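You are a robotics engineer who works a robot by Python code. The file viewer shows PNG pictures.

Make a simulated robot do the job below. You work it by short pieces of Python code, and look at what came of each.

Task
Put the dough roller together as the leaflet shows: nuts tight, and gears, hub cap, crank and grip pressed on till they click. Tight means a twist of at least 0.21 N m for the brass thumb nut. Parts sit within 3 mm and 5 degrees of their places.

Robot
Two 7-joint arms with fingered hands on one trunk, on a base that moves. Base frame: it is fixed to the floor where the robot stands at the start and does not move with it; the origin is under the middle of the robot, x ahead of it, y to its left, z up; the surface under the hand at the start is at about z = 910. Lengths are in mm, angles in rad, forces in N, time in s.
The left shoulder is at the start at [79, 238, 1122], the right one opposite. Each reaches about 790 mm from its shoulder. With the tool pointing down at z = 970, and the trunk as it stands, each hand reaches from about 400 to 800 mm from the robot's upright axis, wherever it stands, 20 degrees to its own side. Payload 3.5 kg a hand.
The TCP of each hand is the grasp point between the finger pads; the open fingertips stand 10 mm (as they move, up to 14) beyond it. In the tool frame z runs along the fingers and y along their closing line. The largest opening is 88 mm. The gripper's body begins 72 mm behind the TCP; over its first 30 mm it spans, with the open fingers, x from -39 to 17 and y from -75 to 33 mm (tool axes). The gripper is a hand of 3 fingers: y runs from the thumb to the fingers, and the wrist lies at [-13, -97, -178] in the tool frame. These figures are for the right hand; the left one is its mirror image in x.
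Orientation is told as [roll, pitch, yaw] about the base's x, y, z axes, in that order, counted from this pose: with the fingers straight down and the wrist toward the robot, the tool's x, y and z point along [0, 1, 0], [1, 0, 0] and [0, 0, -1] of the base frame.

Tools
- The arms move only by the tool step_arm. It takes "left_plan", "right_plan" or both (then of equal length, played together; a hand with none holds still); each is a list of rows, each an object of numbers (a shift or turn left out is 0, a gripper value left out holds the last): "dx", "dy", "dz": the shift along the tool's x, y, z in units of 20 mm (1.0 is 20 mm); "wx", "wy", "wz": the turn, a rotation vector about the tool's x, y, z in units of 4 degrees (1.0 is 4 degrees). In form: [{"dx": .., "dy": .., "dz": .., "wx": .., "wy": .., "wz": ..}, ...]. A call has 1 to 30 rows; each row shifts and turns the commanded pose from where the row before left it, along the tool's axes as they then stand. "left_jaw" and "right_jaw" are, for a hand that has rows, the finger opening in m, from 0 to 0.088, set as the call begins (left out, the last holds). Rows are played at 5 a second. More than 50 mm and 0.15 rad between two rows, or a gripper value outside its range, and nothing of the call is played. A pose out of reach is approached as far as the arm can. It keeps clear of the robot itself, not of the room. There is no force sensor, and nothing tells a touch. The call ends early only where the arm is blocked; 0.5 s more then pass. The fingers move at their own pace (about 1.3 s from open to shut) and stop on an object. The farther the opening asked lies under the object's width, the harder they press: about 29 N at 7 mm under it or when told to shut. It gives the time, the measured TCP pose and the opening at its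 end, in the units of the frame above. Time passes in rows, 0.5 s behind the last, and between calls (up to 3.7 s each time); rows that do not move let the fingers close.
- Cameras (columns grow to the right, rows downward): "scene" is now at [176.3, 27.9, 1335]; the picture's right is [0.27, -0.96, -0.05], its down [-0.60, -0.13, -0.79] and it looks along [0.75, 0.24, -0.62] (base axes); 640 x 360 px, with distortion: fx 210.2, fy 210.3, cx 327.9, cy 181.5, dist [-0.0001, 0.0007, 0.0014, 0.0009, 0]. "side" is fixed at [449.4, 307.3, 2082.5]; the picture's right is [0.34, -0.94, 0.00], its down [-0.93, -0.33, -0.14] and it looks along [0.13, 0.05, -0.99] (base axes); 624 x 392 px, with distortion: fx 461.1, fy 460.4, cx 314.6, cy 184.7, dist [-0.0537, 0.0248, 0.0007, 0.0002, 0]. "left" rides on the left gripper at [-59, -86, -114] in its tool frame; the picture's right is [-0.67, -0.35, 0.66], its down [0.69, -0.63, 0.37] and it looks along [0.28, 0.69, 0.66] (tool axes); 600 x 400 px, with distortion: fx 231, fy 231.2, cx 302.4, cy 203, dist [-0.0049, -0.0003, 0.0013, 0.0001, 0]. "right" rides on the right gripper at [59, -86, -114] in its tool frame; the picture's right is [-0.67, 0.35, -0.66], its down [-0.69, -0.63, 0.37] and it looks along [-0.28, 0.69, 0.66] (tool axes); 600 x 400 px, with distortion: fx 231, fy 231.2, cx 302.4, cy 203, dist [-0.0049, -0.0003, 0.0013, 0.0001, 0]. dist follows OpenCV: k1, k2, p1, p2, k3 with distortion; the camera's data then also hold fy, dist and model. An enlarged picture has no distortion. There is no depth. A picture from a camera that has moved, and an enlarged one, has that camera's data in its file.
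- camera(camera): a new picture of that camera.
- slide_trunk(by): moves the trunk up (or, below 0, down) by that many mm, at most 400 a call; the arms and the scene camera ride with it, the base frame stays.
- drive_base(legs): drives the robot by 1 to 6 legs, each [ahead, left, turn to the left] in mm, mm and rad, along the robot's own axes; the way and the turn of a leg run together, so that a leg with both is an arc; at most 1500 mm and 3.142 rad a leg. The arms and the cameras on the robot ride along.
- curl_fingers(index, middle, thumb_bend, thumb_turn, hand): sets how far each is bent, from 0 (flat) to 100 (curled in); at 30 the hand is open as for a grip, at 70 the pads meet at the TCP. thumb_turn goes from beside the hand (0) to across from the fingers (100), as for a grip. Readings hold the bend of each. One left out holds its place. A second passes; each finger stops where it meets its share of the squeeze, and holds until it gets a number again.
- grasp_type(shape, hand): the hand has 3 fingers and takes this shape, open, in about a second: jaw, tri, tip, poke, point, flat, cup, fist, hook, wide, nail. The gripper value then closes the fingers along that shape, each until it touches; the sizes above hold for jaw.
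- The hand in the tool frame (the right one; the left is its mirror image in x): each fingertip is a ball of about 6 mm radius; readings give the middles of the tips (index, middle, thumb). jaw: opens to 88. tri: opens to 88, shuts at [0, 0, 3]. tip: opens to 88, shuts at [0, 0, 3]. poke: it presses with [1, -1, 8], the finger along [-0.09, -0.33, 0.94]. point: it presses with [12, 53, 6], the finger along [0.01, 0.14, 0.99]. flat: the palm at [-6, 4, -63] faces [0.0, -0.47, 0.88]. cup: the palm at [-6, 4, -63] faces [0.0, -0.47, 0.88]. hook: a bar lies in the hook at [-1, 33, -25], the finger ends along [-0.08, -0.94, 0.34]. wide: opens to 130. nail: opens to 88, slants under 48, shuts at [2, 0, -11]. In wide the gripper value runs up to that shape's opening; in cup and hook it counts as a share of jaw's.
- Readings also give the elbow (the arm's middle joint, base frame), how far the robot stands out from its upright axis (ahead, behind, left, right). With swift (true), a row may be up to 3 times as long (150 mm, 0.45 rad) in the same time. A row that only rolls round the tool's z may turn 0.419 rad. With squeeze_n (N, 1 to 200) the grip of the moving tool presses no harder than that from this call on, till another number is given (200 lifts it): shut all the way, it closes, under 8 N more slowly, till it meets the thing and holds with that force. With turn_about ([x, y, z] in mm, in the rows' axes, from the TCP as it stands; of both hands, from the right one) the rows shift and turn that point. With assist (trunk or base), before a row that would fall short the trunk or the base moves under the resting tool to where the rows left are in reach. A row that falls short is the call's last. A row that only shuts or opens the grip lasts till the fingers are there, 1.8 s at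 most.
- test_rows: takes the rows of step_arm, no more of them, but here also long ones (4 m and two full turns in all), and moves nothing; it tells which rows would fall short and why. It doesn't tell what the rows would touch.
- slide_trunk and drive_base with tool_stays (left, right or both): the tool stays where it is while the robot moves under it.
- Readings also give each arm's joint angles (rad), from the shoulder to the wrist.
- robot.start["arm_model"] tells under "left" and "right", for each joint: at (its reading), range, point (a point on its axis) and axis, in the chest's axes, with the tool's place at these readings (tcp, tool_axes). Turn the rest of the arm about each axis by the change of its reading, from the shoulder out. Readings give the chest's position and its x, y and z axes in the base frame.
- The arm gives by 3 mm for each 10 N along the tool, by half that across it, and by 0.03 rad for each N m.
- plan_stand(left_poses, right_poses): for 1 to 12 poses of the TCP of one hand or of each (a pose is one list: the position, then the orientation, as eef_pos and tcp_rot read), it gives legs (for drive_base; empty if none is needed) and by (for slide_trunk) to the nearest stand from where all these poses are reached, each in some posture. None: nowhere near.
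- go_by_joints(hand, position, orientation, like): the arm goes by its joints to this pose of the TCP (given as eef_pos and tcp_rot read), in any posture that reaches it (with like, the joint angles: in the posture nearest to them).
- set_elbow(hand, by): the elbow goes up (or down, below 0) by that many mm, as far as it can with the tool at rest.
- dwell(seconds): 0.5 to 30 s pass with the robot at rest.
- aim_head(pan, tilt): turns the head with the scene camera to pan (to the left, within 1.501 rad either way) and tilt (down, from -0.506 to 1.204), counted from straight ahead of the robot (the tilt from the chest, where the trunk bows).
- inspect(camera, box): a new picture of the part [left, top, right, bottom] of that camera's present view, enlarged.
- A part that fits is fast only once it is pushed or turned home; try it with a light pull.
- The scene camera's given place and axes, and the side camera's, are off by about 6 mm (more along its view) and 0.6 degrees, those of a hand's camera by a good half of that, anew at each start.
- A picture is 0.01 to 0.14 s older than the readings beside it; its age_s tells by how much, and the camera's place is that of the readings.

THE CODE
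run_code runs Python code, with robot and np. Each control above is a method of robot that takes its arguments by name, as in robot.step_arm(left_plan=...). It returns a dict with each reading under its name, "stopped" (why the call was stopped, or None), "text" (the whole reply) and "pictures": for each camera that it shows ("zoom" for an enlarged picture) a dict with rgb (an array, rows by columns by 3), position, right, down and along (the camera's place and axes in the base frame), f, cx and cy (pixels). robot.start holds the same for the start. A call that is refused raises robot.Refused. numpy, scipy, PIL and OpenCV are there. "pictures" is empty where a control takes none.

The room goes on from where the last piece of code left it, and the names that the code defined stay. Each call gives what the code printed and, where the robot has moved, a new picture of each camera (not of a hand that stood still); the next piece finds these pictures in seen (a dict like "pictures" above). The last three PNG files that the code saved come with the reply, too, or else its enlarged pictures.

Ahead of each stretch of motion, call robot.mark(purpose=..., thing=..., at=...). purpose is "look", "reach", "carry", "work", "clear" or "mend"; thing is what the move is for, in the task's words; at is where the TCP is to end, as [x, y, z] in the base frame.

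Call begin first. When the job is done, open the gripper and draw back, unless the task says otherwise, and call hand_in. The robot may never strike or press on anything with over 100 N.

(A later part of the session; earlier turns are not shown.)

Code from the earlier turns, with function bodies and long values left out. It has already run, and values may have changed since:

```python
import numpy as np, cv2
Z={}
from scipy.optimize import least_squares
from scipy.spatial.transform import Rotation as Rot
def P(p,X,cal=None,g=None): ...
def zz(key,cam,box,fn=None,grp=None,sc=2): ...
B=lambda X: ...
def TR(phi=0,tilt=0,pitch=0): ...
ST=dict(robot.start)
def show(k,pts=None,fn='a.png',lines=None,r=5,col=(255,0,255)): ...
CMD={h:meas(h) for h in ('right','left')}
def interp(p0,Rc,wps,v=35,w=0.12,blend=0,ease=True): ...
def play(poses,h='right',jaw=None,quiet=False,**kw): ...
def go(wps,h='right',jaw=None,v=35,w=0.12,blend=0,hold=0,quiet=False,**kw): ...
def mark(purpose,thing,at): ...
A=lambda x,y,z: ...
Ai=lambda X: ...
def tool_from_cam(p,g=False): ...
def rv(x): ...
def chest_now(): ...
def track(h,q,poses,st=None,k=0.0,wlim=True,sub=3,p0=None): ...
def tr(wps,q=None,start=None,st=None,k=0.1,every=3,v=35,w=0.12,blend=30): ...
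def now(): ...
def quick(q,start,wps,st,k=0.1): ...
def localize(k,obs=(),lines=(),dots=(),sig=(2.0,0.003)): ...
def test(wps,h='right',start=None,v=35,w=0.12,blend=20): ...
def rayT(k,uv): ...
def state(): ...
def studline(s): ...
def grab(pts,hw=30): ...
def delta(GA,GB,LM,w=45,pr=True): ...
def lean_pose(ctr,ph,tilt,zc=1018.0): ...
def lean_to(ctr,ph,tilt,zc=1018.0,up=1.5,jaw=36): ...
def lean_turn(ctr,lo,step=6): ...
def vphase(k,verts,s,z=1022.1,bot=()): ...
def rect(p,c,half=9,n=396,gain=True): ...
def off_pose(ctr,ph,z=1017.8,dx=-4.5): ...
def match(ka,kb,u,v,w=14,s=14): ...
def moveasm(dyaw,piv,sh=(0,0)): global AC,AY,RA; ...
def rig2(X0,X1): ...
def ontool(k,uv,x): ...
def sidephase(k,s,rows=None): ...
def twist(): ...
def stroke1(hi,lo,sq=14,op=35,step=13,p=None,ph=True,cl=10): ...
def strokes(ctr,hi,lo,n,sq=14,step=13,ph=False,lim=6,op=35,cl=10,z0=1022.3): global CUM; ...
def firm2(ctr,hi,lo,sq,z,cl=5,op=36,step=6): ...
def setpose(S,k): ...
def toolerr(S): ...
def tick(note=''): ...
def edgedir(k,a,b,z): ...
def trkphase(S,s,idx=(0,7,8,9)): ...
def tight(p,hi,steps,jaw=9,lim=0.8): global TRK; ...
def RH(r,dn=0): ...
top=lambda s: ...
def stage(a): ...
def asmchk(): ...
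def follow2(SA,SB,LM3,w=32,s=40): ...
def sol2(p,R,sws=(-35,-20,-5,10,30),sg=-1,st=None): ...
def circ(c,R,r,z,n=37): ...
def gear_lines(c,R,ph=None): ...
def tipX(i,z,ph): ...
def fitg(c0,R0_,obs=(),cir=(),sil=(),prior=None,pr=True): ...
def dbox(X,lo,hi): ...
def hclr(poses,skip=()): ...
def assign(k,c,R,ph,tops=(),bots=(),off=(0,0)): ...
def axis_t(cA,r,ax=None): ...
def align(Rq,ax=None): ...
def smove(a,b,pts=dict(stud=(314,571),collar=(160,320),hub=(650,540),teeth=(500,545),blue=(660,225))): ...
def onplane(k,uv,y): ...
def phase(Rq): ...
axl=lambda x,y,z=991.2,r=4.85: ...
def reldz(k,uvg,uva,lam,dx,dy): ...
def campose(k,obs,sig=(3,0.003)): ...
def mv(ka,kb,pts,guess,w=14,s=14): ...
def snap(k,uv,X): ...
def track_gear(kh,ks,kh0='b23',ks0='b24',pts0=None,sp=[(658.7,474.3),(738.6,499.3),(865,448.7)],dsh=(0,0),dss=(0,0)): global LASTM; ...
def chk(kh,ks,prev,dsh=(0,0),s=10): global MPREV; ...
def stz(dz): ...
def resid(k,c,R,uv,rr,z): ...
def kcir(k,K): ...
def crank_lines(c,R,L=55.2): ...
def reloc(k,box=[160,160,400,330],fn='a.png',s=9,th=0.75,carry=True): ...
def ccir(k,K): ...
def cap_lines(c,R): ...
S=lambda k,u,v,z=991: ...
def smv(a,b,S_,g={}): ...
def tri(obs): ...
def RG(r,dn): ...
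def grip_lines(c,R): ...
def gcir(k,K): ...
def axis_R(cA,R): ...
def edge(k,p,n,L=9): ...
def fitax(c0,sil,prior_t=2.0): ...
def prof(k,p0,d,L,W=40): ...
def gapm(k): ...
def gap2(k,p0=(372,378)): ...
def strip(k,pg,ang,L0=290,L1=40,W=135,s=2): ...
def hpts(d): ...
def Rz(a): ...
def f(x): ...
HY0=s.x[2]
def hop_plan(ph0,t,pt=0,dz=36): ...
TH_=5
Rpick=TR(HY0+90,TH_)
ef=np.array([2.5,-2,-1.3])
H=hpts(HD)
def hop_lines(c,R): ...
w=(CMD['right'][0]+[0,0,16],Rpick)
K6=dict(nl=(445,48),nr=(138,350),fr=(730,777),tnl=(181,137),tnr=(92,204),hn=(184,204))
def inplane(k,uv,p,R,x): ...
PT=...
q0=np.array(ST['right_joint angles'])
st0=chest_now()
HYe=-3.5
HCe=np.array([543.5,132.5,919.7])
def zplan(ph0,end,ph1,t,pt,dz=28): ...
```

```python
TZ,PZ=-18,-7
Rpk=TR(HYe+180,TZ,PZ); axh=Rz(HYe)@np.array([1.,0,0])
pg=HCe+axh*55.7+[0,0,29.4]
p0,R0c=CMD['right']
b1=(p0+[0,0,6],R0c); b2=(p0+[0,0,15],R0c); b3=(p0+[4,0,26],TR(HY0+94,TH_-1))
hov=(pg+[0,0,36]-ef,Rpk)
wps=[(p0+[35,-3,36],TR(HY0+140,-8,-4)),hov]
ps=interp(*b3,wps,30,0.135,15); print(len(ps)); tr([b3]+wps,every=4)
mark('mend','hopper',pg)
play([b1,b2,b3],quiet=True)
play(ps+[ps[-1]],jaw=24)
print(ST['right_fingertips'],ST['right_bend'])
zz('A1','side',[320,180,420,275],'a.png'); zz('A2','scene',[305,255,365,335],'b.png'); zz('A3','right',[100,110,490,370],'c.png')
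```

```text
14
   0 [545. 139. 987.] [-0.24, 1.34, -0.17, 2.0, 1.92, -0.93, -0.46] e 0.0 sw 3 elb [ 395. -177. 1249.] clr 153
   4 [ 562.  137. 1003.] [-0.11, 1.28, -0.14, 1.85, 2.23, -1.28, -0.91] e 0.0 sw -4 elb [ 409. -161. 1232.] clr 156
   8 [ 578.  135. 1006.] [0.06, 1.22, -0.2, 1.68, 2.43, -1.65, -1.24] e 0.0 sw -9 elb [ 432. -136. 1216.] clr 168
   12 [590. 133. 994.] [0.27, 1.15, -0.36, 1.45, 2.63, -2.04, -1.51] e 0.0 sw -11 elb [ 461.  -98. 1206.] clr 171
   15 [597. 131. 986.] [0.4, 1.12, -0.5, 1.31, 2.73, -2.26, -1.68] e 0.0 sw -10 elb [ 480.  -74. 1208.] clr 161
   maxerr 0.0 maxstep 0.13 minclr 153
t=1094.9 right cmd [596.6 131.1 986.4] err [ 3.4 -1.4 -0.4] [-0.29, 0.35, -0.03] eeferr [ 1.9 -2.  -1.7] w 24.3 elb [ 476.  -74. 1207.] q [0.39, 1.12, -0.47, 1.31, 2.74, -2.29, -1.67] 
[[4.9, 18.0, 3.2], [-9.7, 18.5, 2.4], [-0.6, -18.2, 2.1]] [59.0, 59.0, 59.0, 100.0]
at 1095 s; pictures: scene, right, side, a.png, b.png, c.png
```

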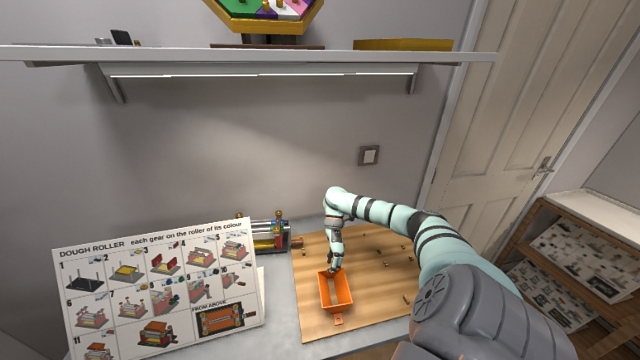

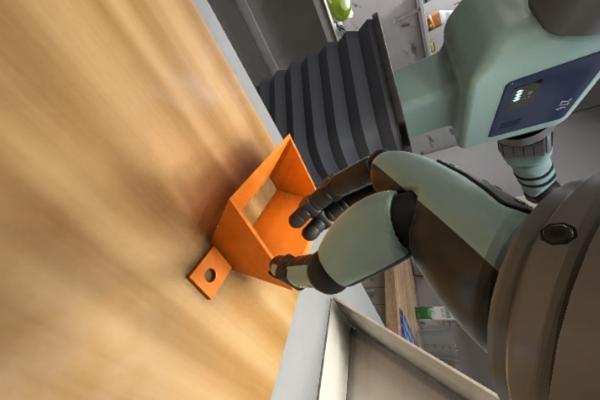

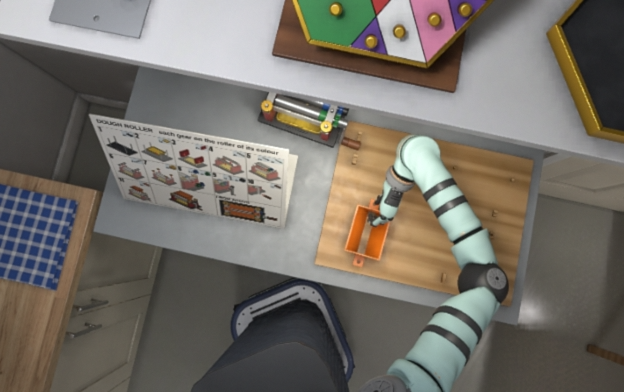

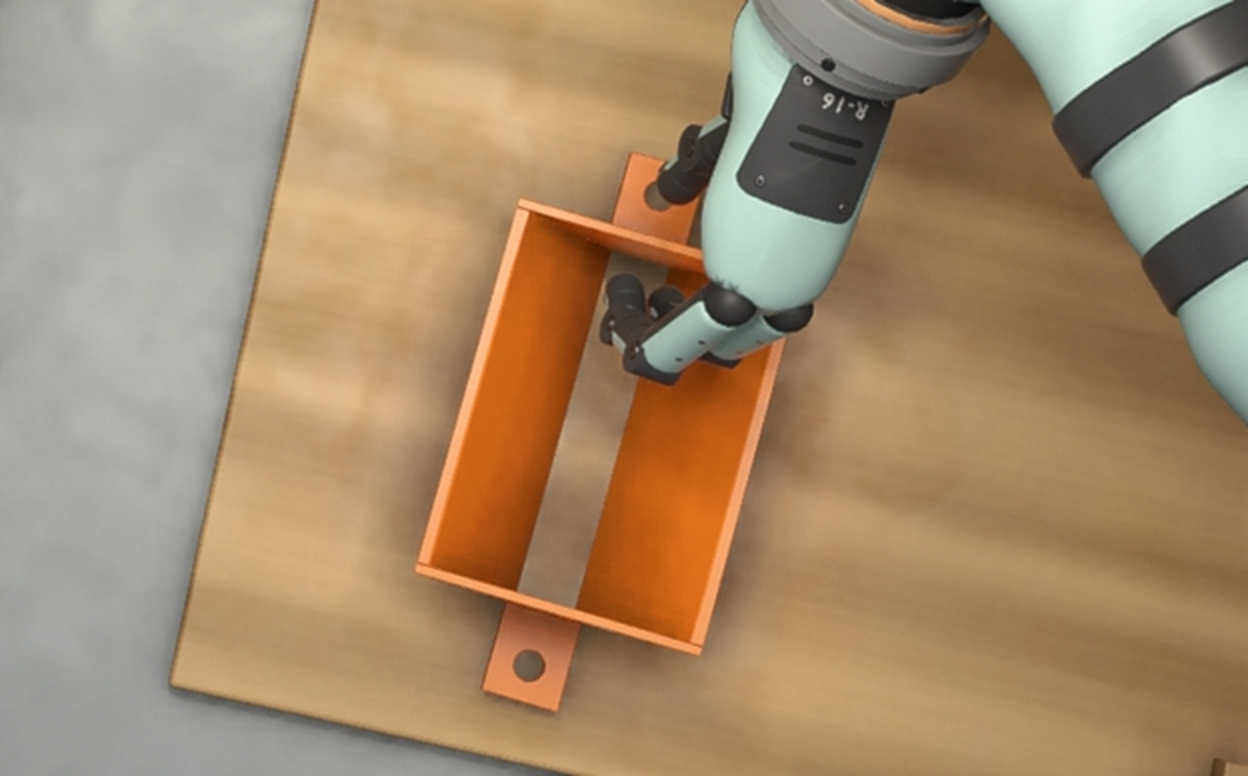

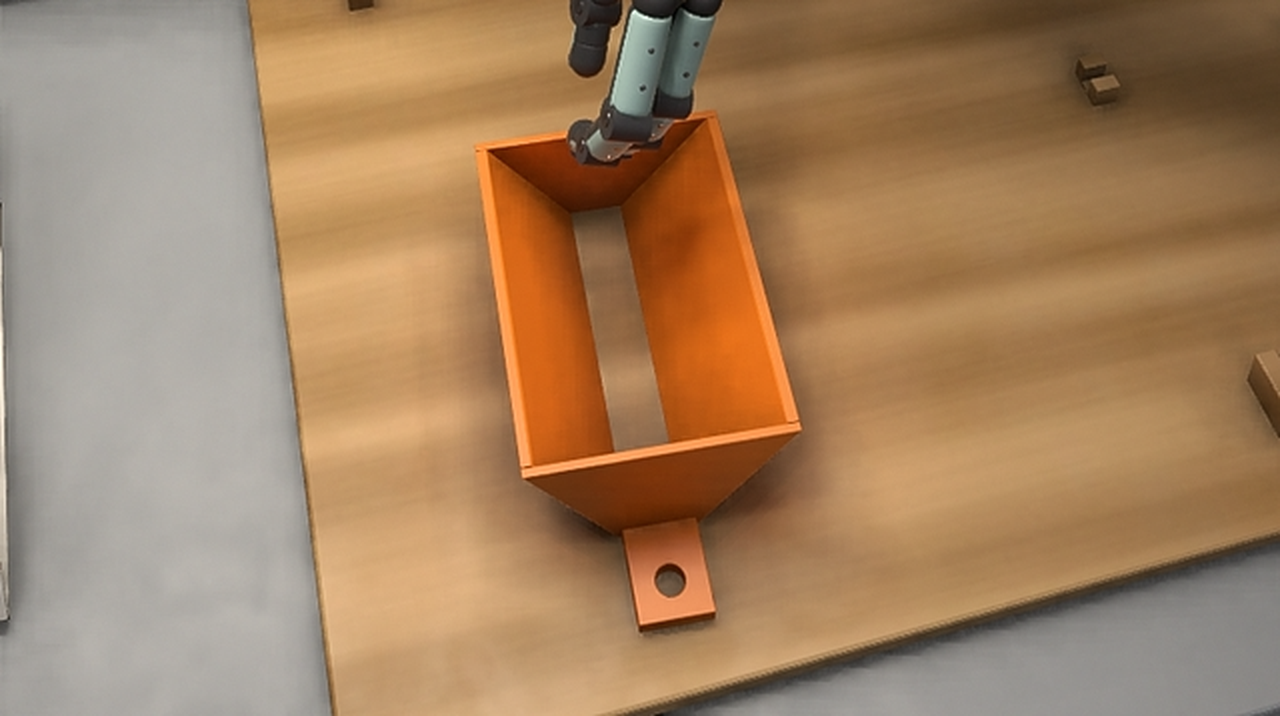

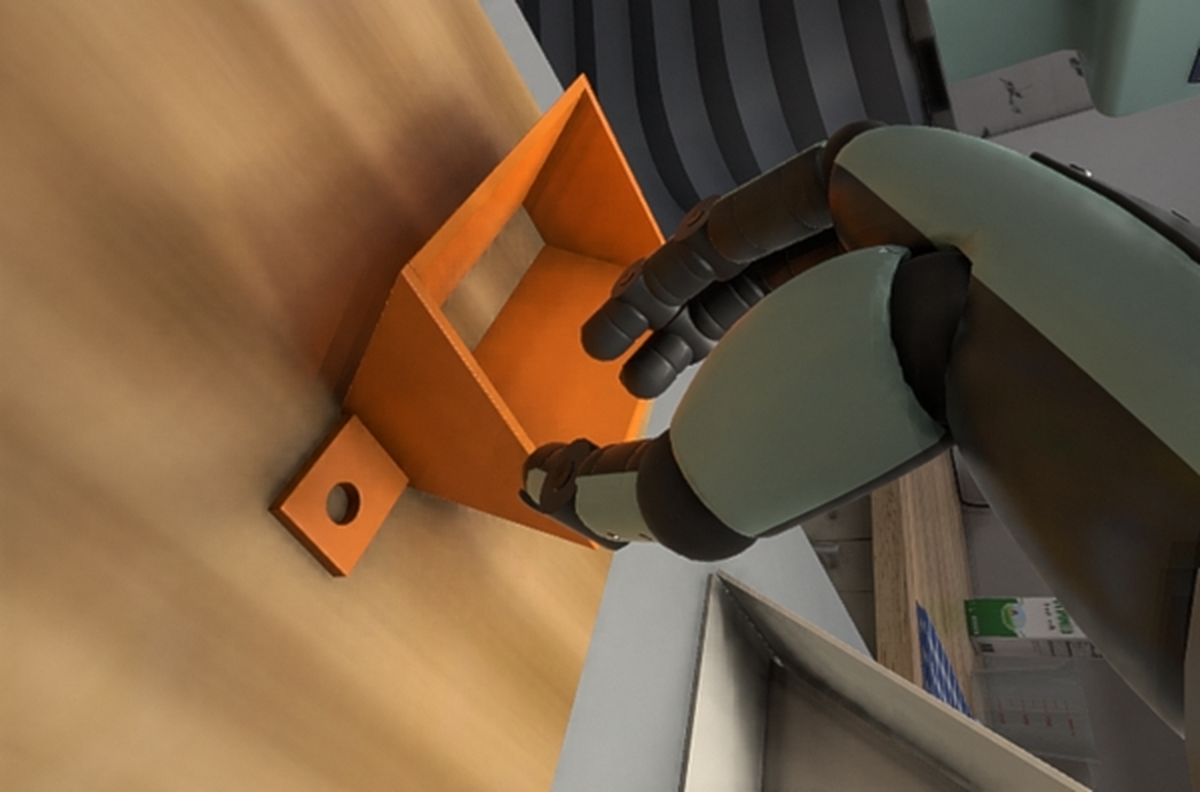

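```python
OH2={'A1':dict(fl=(520,200),nl=(416,571),nr=(700,655),tfl=(631,153),tnl=(483,688),tnr=(557,711),hn=(529,665)),
'A2':dict(fl=(475,146),fr=(716,111),nl=(523,476),nr=(802,429),tnl=(638,626),tnr=(716,614),hn=(670,580))}
def f(x):
    c=np.array([x[0],x[1],919.7]); R=Rz(x[2]-90); r=[]
    for i,(k,o) in enumerate(OH2.items()):
        for n,uv in o.items(): r+=list(P(Z[k],B(c+(x[3:6] if i else 0)+R@np.array(H[n])))-uv)
    return np.r_[r,x[3:]/1.5]
s=least_squares(f,np.r_[544,133,-4,0,0,0]); print(s.x.round(2).tolist(),s.fun.round(0))
HC1=np.array([s.x[0],s.x[1],919.7]); HY1=s.x[2]; RH1=Rz(HY1-90)
o3=dict(fr=(402,271),nr=(584,73),tfr=(279,511),tfl=(344,576),hf=(345,504))
localize('A3',[('A3',np.array(uv,float),HC1+RH1@np.array(H[n])) for n,uv in o3.items()],sig=(2.5,0.004))
p,R=tool_from_cam('A3',True); print(RH1.T@(p-HC1),(RH1.T@R).round(3).tolist(), RH1.T@(now()[0]-HC1))
show('A3',fn='a.png',lines=hop_lines(HC1,RH1))
```

```text
[544.73, 133.69, -4.19, -1.21, -0.09, 0.39] [-0. -1. -1. -1.  1. -0.  1. -0. -1.  1.  0.  0.  0.  1.  0. -0. -0.  0. -1.  1. -1.  1.  2. -0. -0. -2.  0.  1. -1. -0.  0.]
loc [-1.7  0.5 -0.7] [0.14, -0.15, 0.02] res [-1. -1. -1.  1.  1. -2.  3.  2. -2.  1.]
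[-0.6 53.8 65.6] [[0.952, 0.049, -0.303], [0.01, -0.992, -0.129], [-0.306, 0.119, -0.944]] [-0.  55.4 66.3]
at 1095 s; pictures: a.png
```

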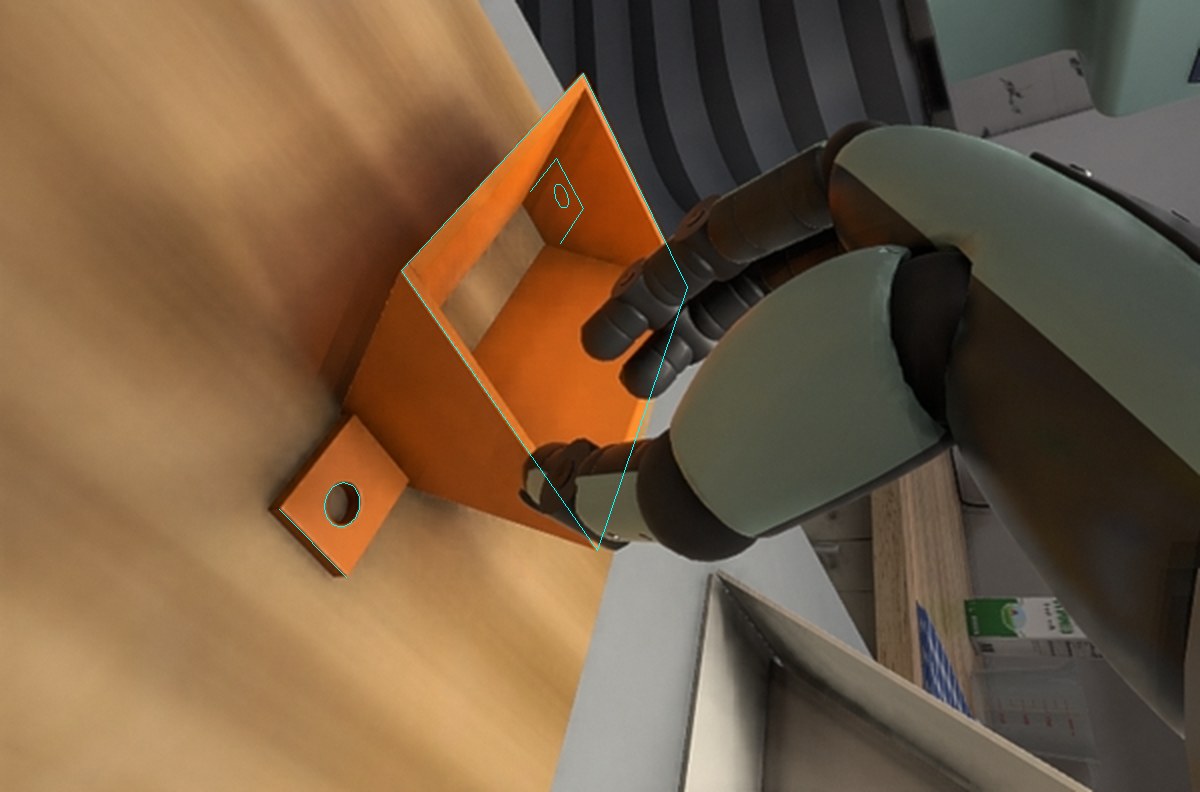

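```python
d=RH1@(np.array([0.9,55.8,29.0])-RH1.T@(p-HC1))
w=(CMD['right'][0]+d,Rpk); print(d)
mark('reach','hopper',w[0])
go([w],v=13,quiet=True)
play([w]*4,jaw=0,squeeze_n=24)
print(ST['right_fingertips'],ST['right_bend'])
zz('A4','side',[320,180,420,275],'a.png'); zz('A5','scene',[305,255,365,335],'b.png'); zz('A6','right',[100,110,490,370],'c.png')
```

```text
[  1.9  -1.6 -36.6]
t=1098.0 right cmd [598.5 129.5 949.8] err [ 2.9 -1.8  1. ] [-0.38, 0.3, -0.06] eeferr [ 1.4 -0.7  1.1] w 0.0 elb [ 474.  -58. 1186.] q [0.38, 1.04, -0.47, 1.21, 2.64, -2.28, -1.74] 
[[4.9, 4.3, 2.4], [-6.3, 3.6, 3.1], [1.1, -4.7, 2.3]] [71.0, 71.0, 70.0, 100.0]
at 1098 s; pictures: scene, right, side, a.png, b.png, c.png
```

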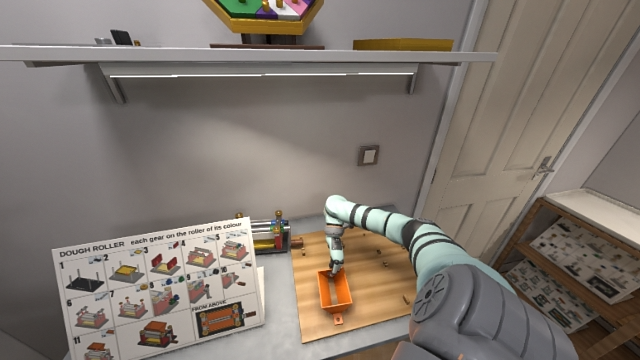

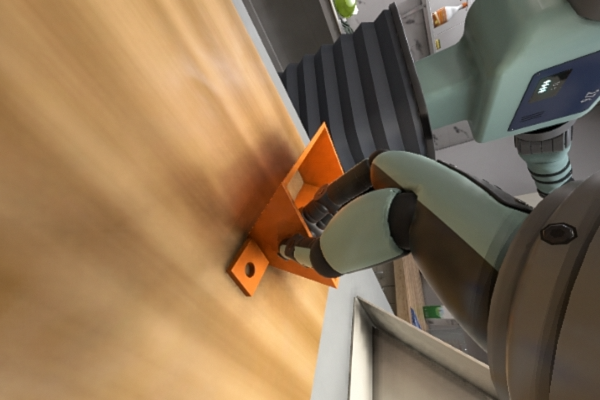

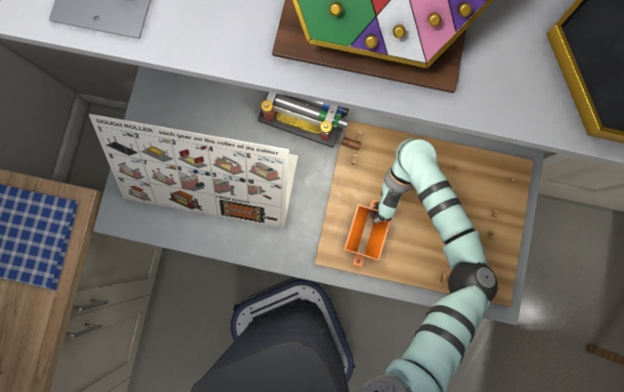

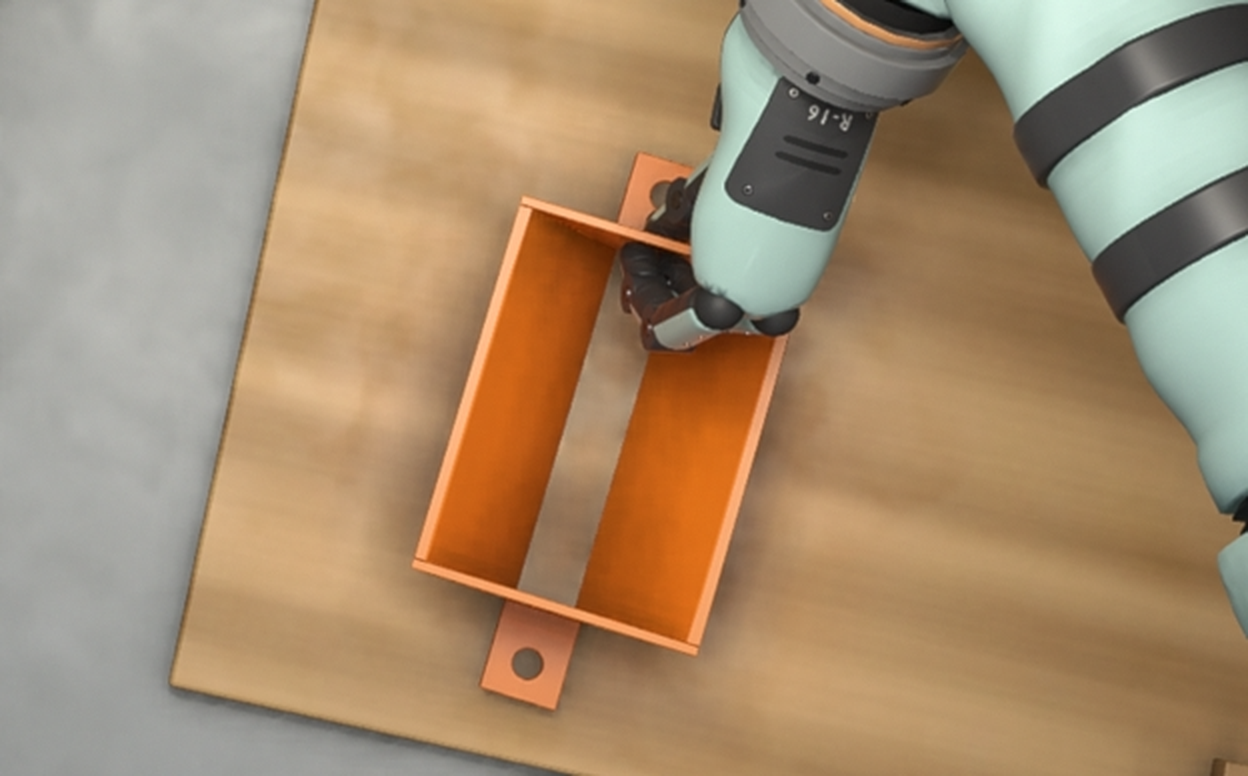

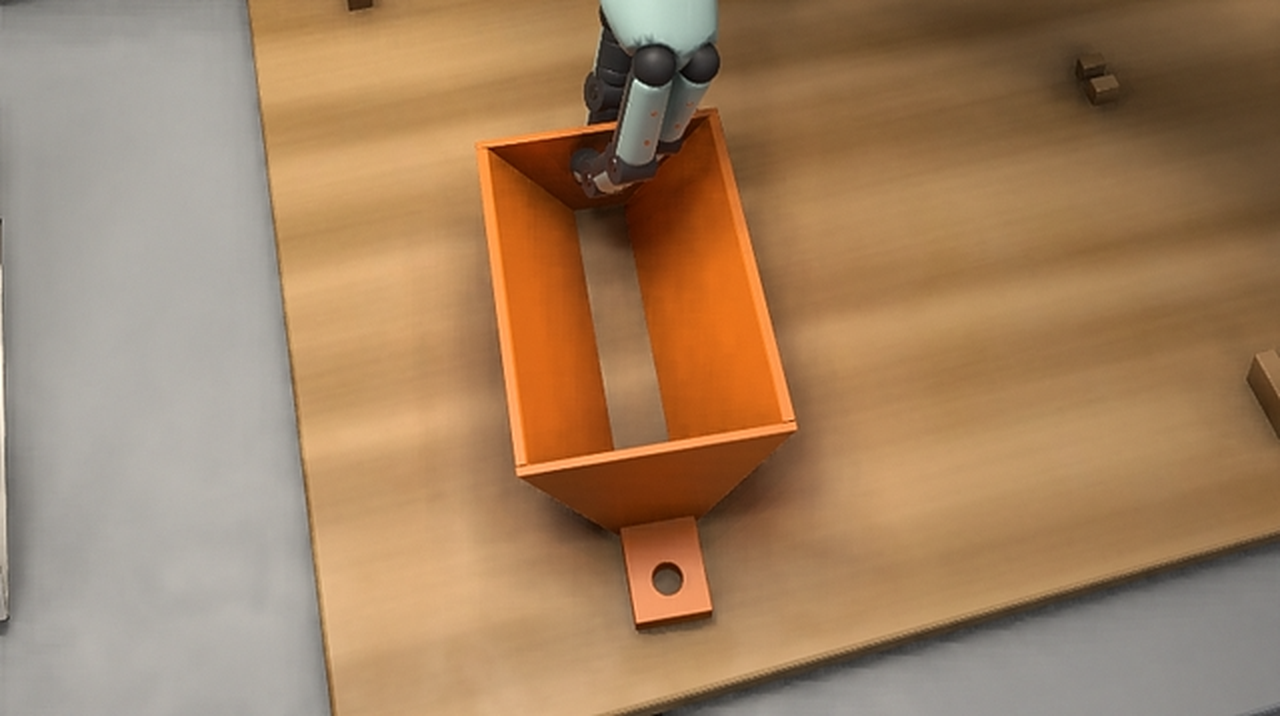

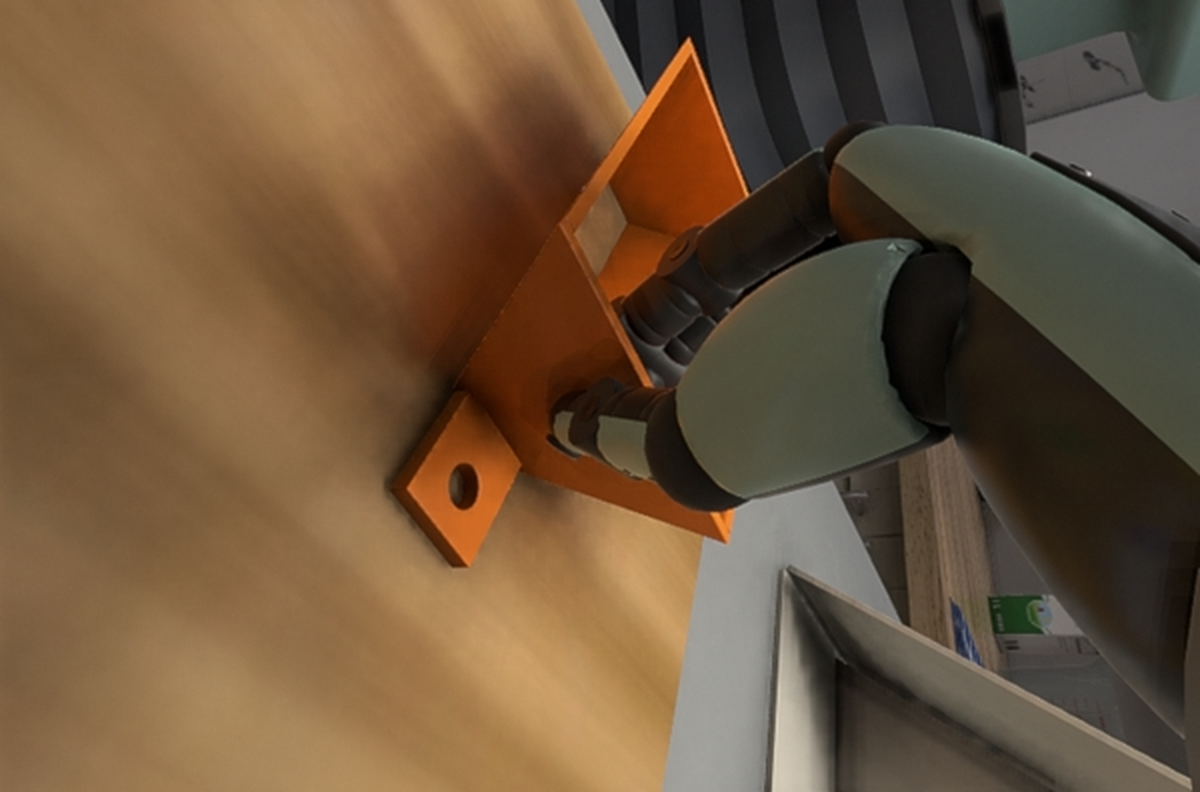

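```python
mark('carry','hopper',A(0.4,-55,1009.6+29))
w=(CMD['right'][0]+[0,0,25],Rpk)
go([w],v=8.4,hold=2)
print(ST['right_fingertips'],ST['right_bend'])
zz('A7','side',[320,180,420,275],'a.png'); zz('A8','scene',[305,255,365,335],'b.png'); zz('A9','right',[100,110,490,370],'c.png')
```

```text
t=1099.3 right cmd [598.5 129.5 974.8] err [ 0.7 -3.4 -1.2] [-0.31, 0.24, -0.07] eeferr [-0.  -2.  -1.8] w 0.0 elb [ 478.  -68. 1199.] q [0.38, 1.09, -0.47, 1.28, 2.7, -2.28, -1.7] 
[[5.2, 5.2, 4.0], [-8.4, 3.8, 2.7], [1.1, -4.7, 2.3]] [71.0, 71.0, 70.0, 100.0]
at 1099 s; pictures: scene, right, side, a.png, b.png, c.png
```

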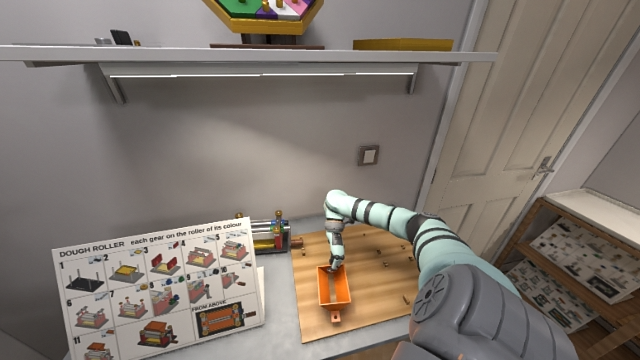

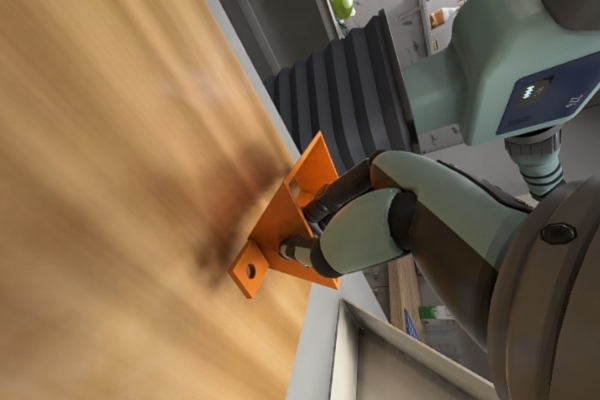

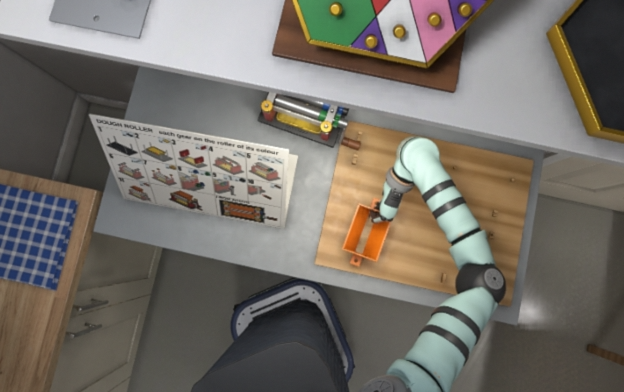

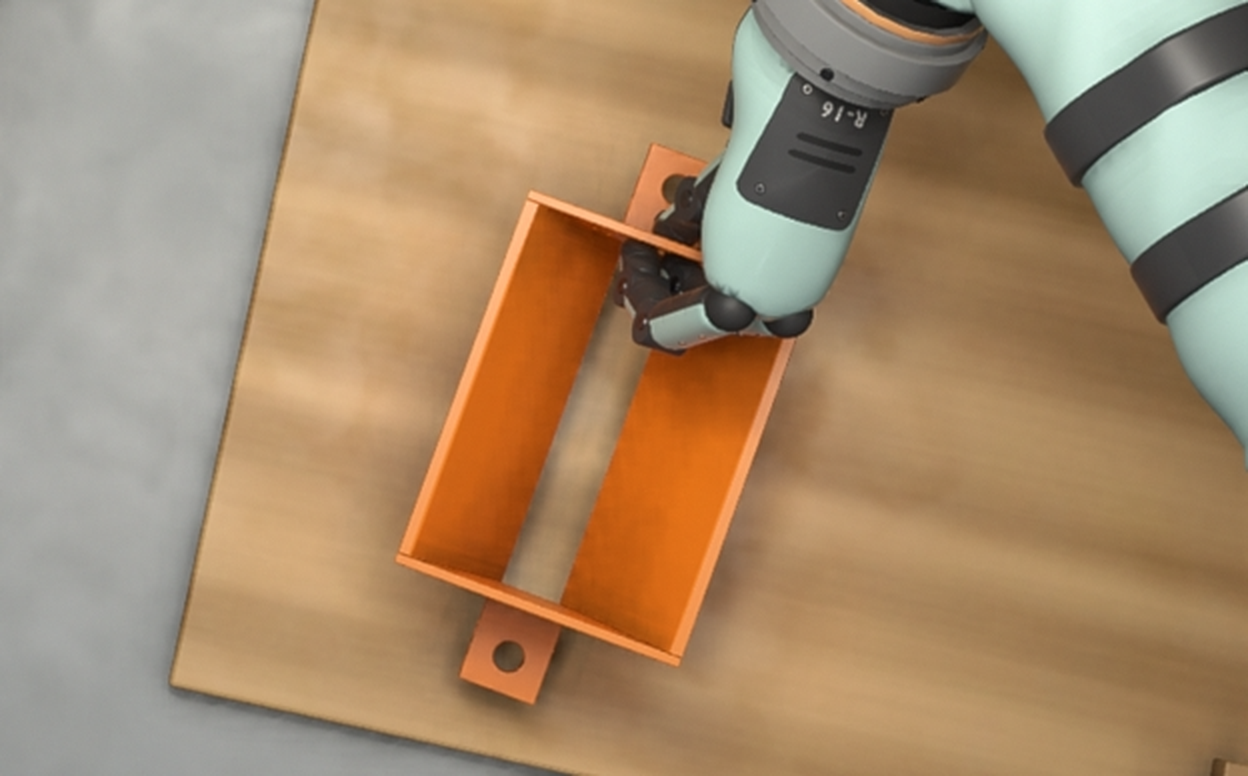

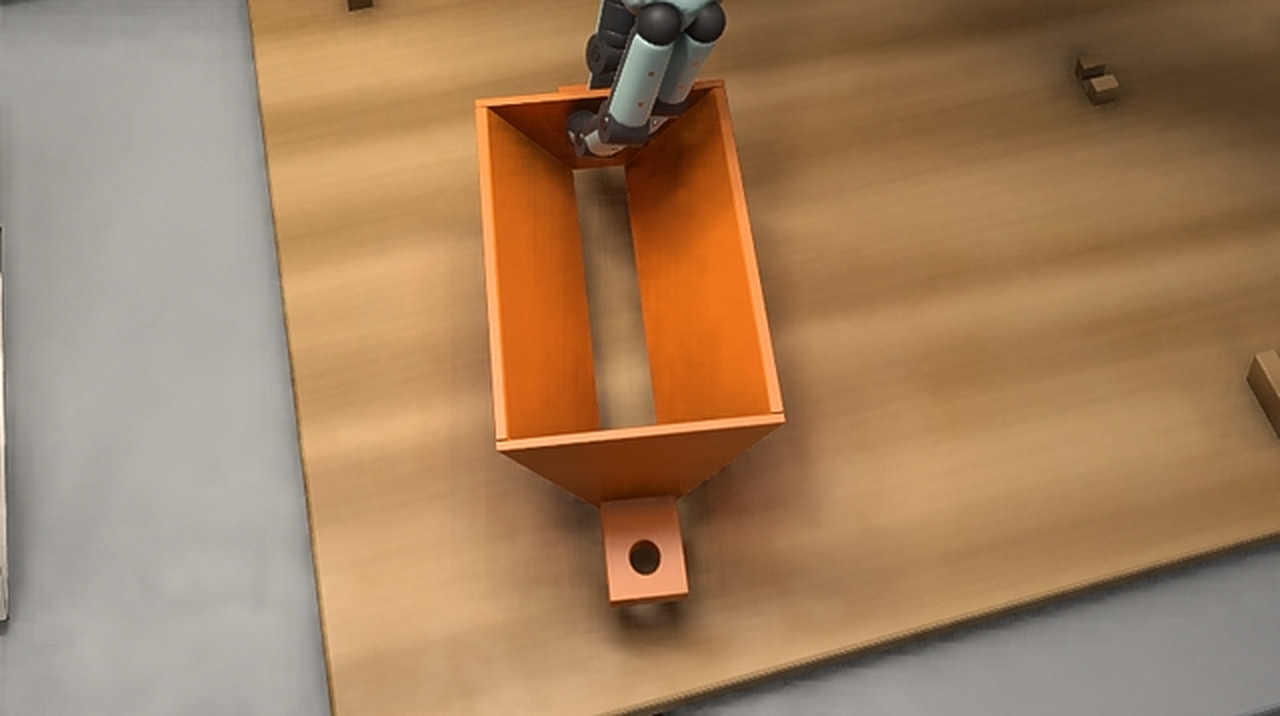

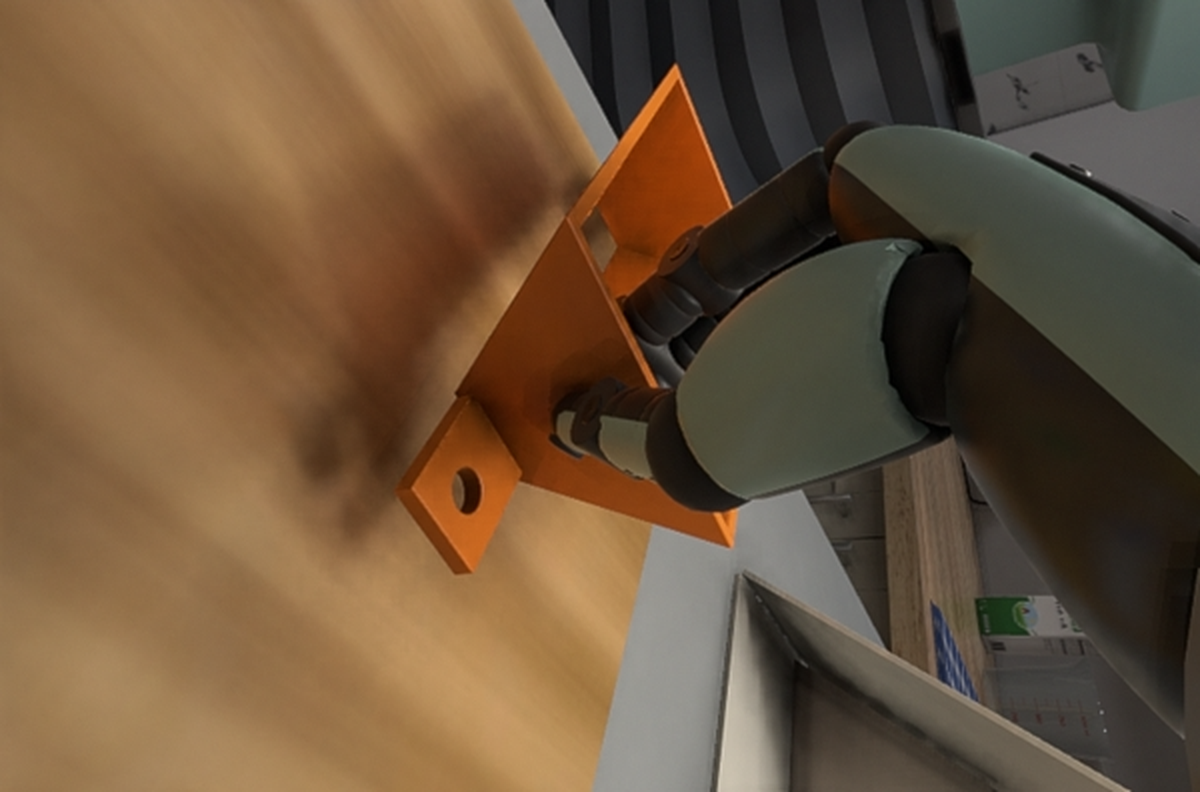

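```python
OH3={'A7':dict(fl=(531,191),nl=(396,561),nr=(679,666),tfl=(652,144),tnl=(459,676),tnr=(534,703),hn=(508,656)),
'A8':dict(fl=(475,101),fr=(723,80),nl=(497,449),nr=(785,422),tnl=(610,600),tnr=(688,594),hn=(645,557)),
'A9':dict(fr=(566,219),nr=(676,65),tfr=(405,490),tfl=(471,572),hf=(467,491),fl=(732,548))}
def fithop(OH,c0,R0_,free={},pr=True):
    ks=[k for k in OH if k in free]
    def f(x):
        c=x[:3]; R=rv(x[3:6])@R0_; r=[]
        for k,o in OH.items():
            off=x[6+3*ks.index(k):9+3*ks.index(k)] if k in ks else 0
            for n,uv in o.items(): r+=list(P(Z[k],B(c+off+R@np.array(H[n])))-uv)
        return np.r_[r,[x[6+3*i+j]/free[k] for i,k in enumerate(ks) for j in range(3)]]
    jac=lambda x: np.array([(f(x+0.02*e)-f(x-0.02*e))/0.04 for e in np.eye(len(x))]).T
    s=least_squares(f,np.r_[c0,0,0,0,np.zeros(3*len(ks))],jac=jac); sd_=np.sqrt(np.diag(np.linalg.pinv(s.jac.T@s.jac)))
    if pr: print(s.x.round(2).tolist(),'sd',sd_[:6].round(2).tolist(),s.fun.round(0))
    return s.x[:3],rv(s.x[3:6])@R0_,{k:s.x[6+3*i:9+3*i] for i,k in enumerate(ks)}
ch,Rh,of=fithop(OH3,HC1+[0,0,18],RH1,free={'A8':1.5,'A9':2.5})
print(Rot.from_matrix(Rh).as_euler('ZXY',degrees=True))
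pn,Rn=tool_from_cam('A9'); HK=(Rn.T@(ch+of['A9']-pn),Rn.T@Rh); print(HK[0])
c1,R1,_=fithop({'A9':OH3['A9']},ch,Rh); print(Rot.from_matrix(R1).as_euler('ZXY',degrees=True),Rn.T@(c1-pn))
```

```text
[545.82, 136.42, 938.82, -0.68, -3.79, -3.99, -0.99, 0.06, 0.73, 0.38, -1.93, 0.74] sd [0.12, 0.16, 1.12, 0.14, 0.13, 0.06] [-1. -0. -0. -1.  0. -1.  0. -0.  0.  1. -1.  1.  1.  1.  0.  0.  1.  1. -0. -0. -0. -2.  0.  1.  0. -1. -0.  1. -1. -2. -1.  0.  5. -1.  0.  2. -2.  1. -1.
  1. -1.  0.  0.  0. -1.  0.]
[-98.2   3.8  -0.3]
[ 5.5 48.7 40.5]
[545.96, 134.4, 939.73, -0.06, 0.3, 0.16] sd [0.24, 0.29, 0.23, 0.21, 0.17, 0.14] [-2. -1.  0. -1.  5. -1. -0.  2. -2.  0. -2.  1.]
[-98.    3.6  -0.4] [ 5.5 48.9 40.3]
at 1099 s; pictures: none, as the robot has not moved
```

```python
RHd=Rz(AY+180-0.38); cd=A(0.5,0.7,1009.6)
def hop_tool(c,R): Rt=R@HK[1].T; return c-Rt@HK[0],Rt
ef=np.array([2.5,-2,-1.3])
pt,Rt=hop_tool(cd+[0,0,24],RHd); hov=(pt-ef,Rt); print(Ai(pt),(RA.T@Rt).round(2).tolist())
p0=CMD['right'][0]
wps=[(p0+[25,0,45],Rz(20)@Rz(-30)@Rz(90)@Rt@np.eye(3)),(np.array([735,140,1072.]),Rz(35)@Rt),(np.array([795,205,1080.]),Rz(3)@Rt),(hov[0]+[-4,-30,9],Rt),hov]
ps=interp(*CMD['right'],wps,26,0.1,25); print(len(ps))
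HP=np.array([H[k] for k in ('fl','fr','nl','nr','tfl','tfr','tnl','tnr')]+[(-12,-85,0),(12,-85,0),(-12,85,0),(12,85,0),(0,0,0),(0,-40,0),(0,40,0)])
m1=m2=999
for p_,R_ in ps:
    X=(p_+ef+R_@HK[0])+HP@(R_@HK[1]).T; m1=min(m1,dbox(X,(500,338,900),(705,900,1180)).min()); XA=np.array([Ai(x) for x in X]); m2=min(m2,dbox(XA,(-58,-125,900),(58,89,1028)).min())
print('leaflet',m1,'asm',m2,'wall',924-max(((p_+ef+R_@HK[0])+HP@(R_@HK[1]).T)[:,0].max() for p_,R_ in ps))
tr(wps,every=3); test(wps)
ptd,_=hop_tool(cd,RHd); hclr([(ptd,Rt)],skip=('karm','hopper'))
```

```text
[  -0.9  -55.1 1064. ] [[-0.95, -0.11, 0.3], [-0.05, 0.98, 0.21], [-0.31, 0.19, -0.93]]
21
leaflet 41.72928708011159 asm 5.599999999999909 wall 53.762829236218636
   0 [606. 129. 989.] [0.42, 1.12, -0.5, 1.25, 2.77, -2.27, -1.67] e 0.0 sw -10 elb [ 483.  -69. 1209.] clr 151
   3 [ 655.  132. 1035.] [0.45, 1.13, -0.36, 1.12, 2.83, -2.22, -1.48] e 0.0 sw -16 elb [ 489.  -67. 1220.] clr 119
   6 [ 705.  137. 1058.] [0.46, 1.13, -0.24, 1.06, 2.69, -2.0, -1.38] e 0.0 sw -21 elb [ 491.  -66. 1223.] clr 107
   9 [ 750.  156. 1074.] [0.46, 1.09, -0.14, 1.09, 2.43, -1.7, -1.23] e 0.0 sw -28 elb [ 491.  -61. 1217.] clr 107
   12 [ 787.  198. 1079.] [0.48, 1.03, -0.13, 1.19, 2.08, -1.35, -0.99] e 0.0 sw -32 elb [ 493.  -47. 1205.] clr 113
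   15 [ 806.  286. 1070.] [0.65, 0.88, -0.25, 1.13, 1.79, -1.18, -0.82] e 0.0 sw -37 elb [ 512.   14. 1196.] clr 104
   16 [ 808.  302. 1065.] [0.69, 0.84, -0.26, 1.09, 1.75, -1.17, -0.82] e 0.0 sw -38 elb [ 515.   29. 1194.] clr 102
   maxerr 0.098 maxstep 0.3 minclr 102
17 rows: every row is in reach | hand clr 102
    k 0.0 e0.11 st0.14 c102 [0.7, 0.9, -0.5, 1.1, 1.9, -1.0, -0.9]
    k 0.1 e0.11 st0.13 c102 [0.7, 0.9, -0.3, 1.1, 1.8, -1.1, -0.8]
    k 0.3 e0.11 st0.13 c102 [0.7, 0.8, -0.1, 1.1, 1.7, -1.3, -0.8]
{'board': 125, 'table': 132, 'crad': 124, 'crad2': 204, 'crad1': 139, 'asm': 14, 'plate': 114, 'wall': 100}
at 1099 s; pictures: scene, side
```

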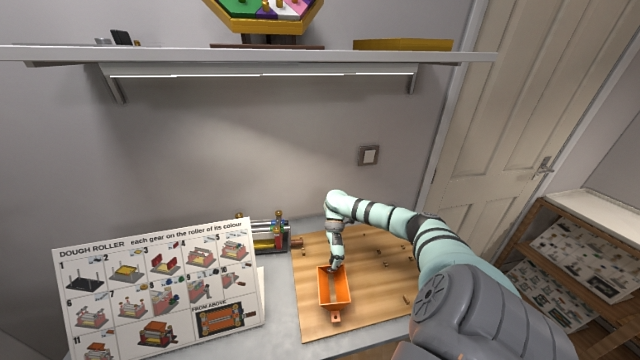

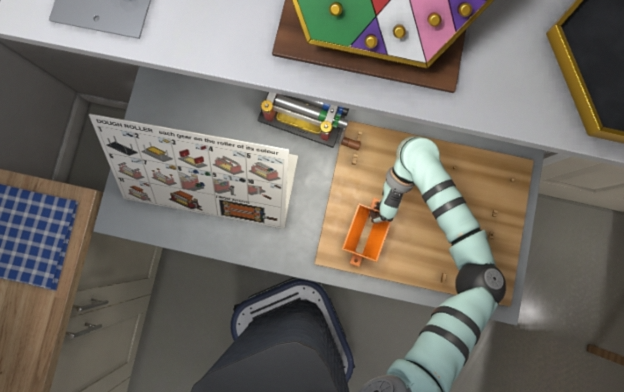

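```python
wps=[(p0+[14,0,30],Rz(68)@Rt),(np.array([700,132,1058.]),Rz(32)@Rt),(np.array([790,195,1082.]),Rz(3)@Rt),(hov[0]+[-4,-30,11],Rt),hov]
ps=interp(*CMD['right'],wps,24,0.1,22); print(len(ps))
m1=m2=999
for p_,R_ in ps:
    X=(p_+ef+R_@HK[0])+HP@(R_@HK[1]).T; m1=min(m1,dbox(X,(500,338,900),(705,900,1180)).min()); XA=np.array([Ai(x) for x in X]); m2=min(m2,dbox(XA,(-58,-125,900),(58,89,1028)).min())
print('leaflet',m1,'asm',m2)
Q,E=track('right',np.array(ST['right_joint angles']),ps,k=0.1); print(E.max(),Q[:,4].max())
assert m1>25 and E.max()<0.02
play(ps+[ps[-1]]*2)
print(ST['right_fingertips'],ST['right_bend'])
zz('B1','side',[250,80,360,150],'a.png'); zz('B2','scene',[225,190,305,250],'b.png'); zz('B3','right',[130,110,430,330],'c.png')
```

```text
21
leaflet 41.49667706140843 asm 5.599999999999909
1.7633891267536006e-05 2.7505993481888344
t=1104.3 right cmd [ 807.8  301.8 1065.3] err [ 3.5 -0.6 -1. ] [0.07, 0.11, 0.35] eeferr [ 2.1  0.9 -1.4] w 0.0 elb [ 523.   15. 1218.] q [0.73, 0.94, -0.47, 1.08, 1.9, -1.04, -0.88] 
[[5.2, 5.2, 4.0], [-8.3, 3.8, 3.1], [1.1, -4.7, 2.3]] [70.0, 71.0, 70.0, 100.0]
at 1104 s; pictures: scene, right, side, a.png, b.png, c.png
```

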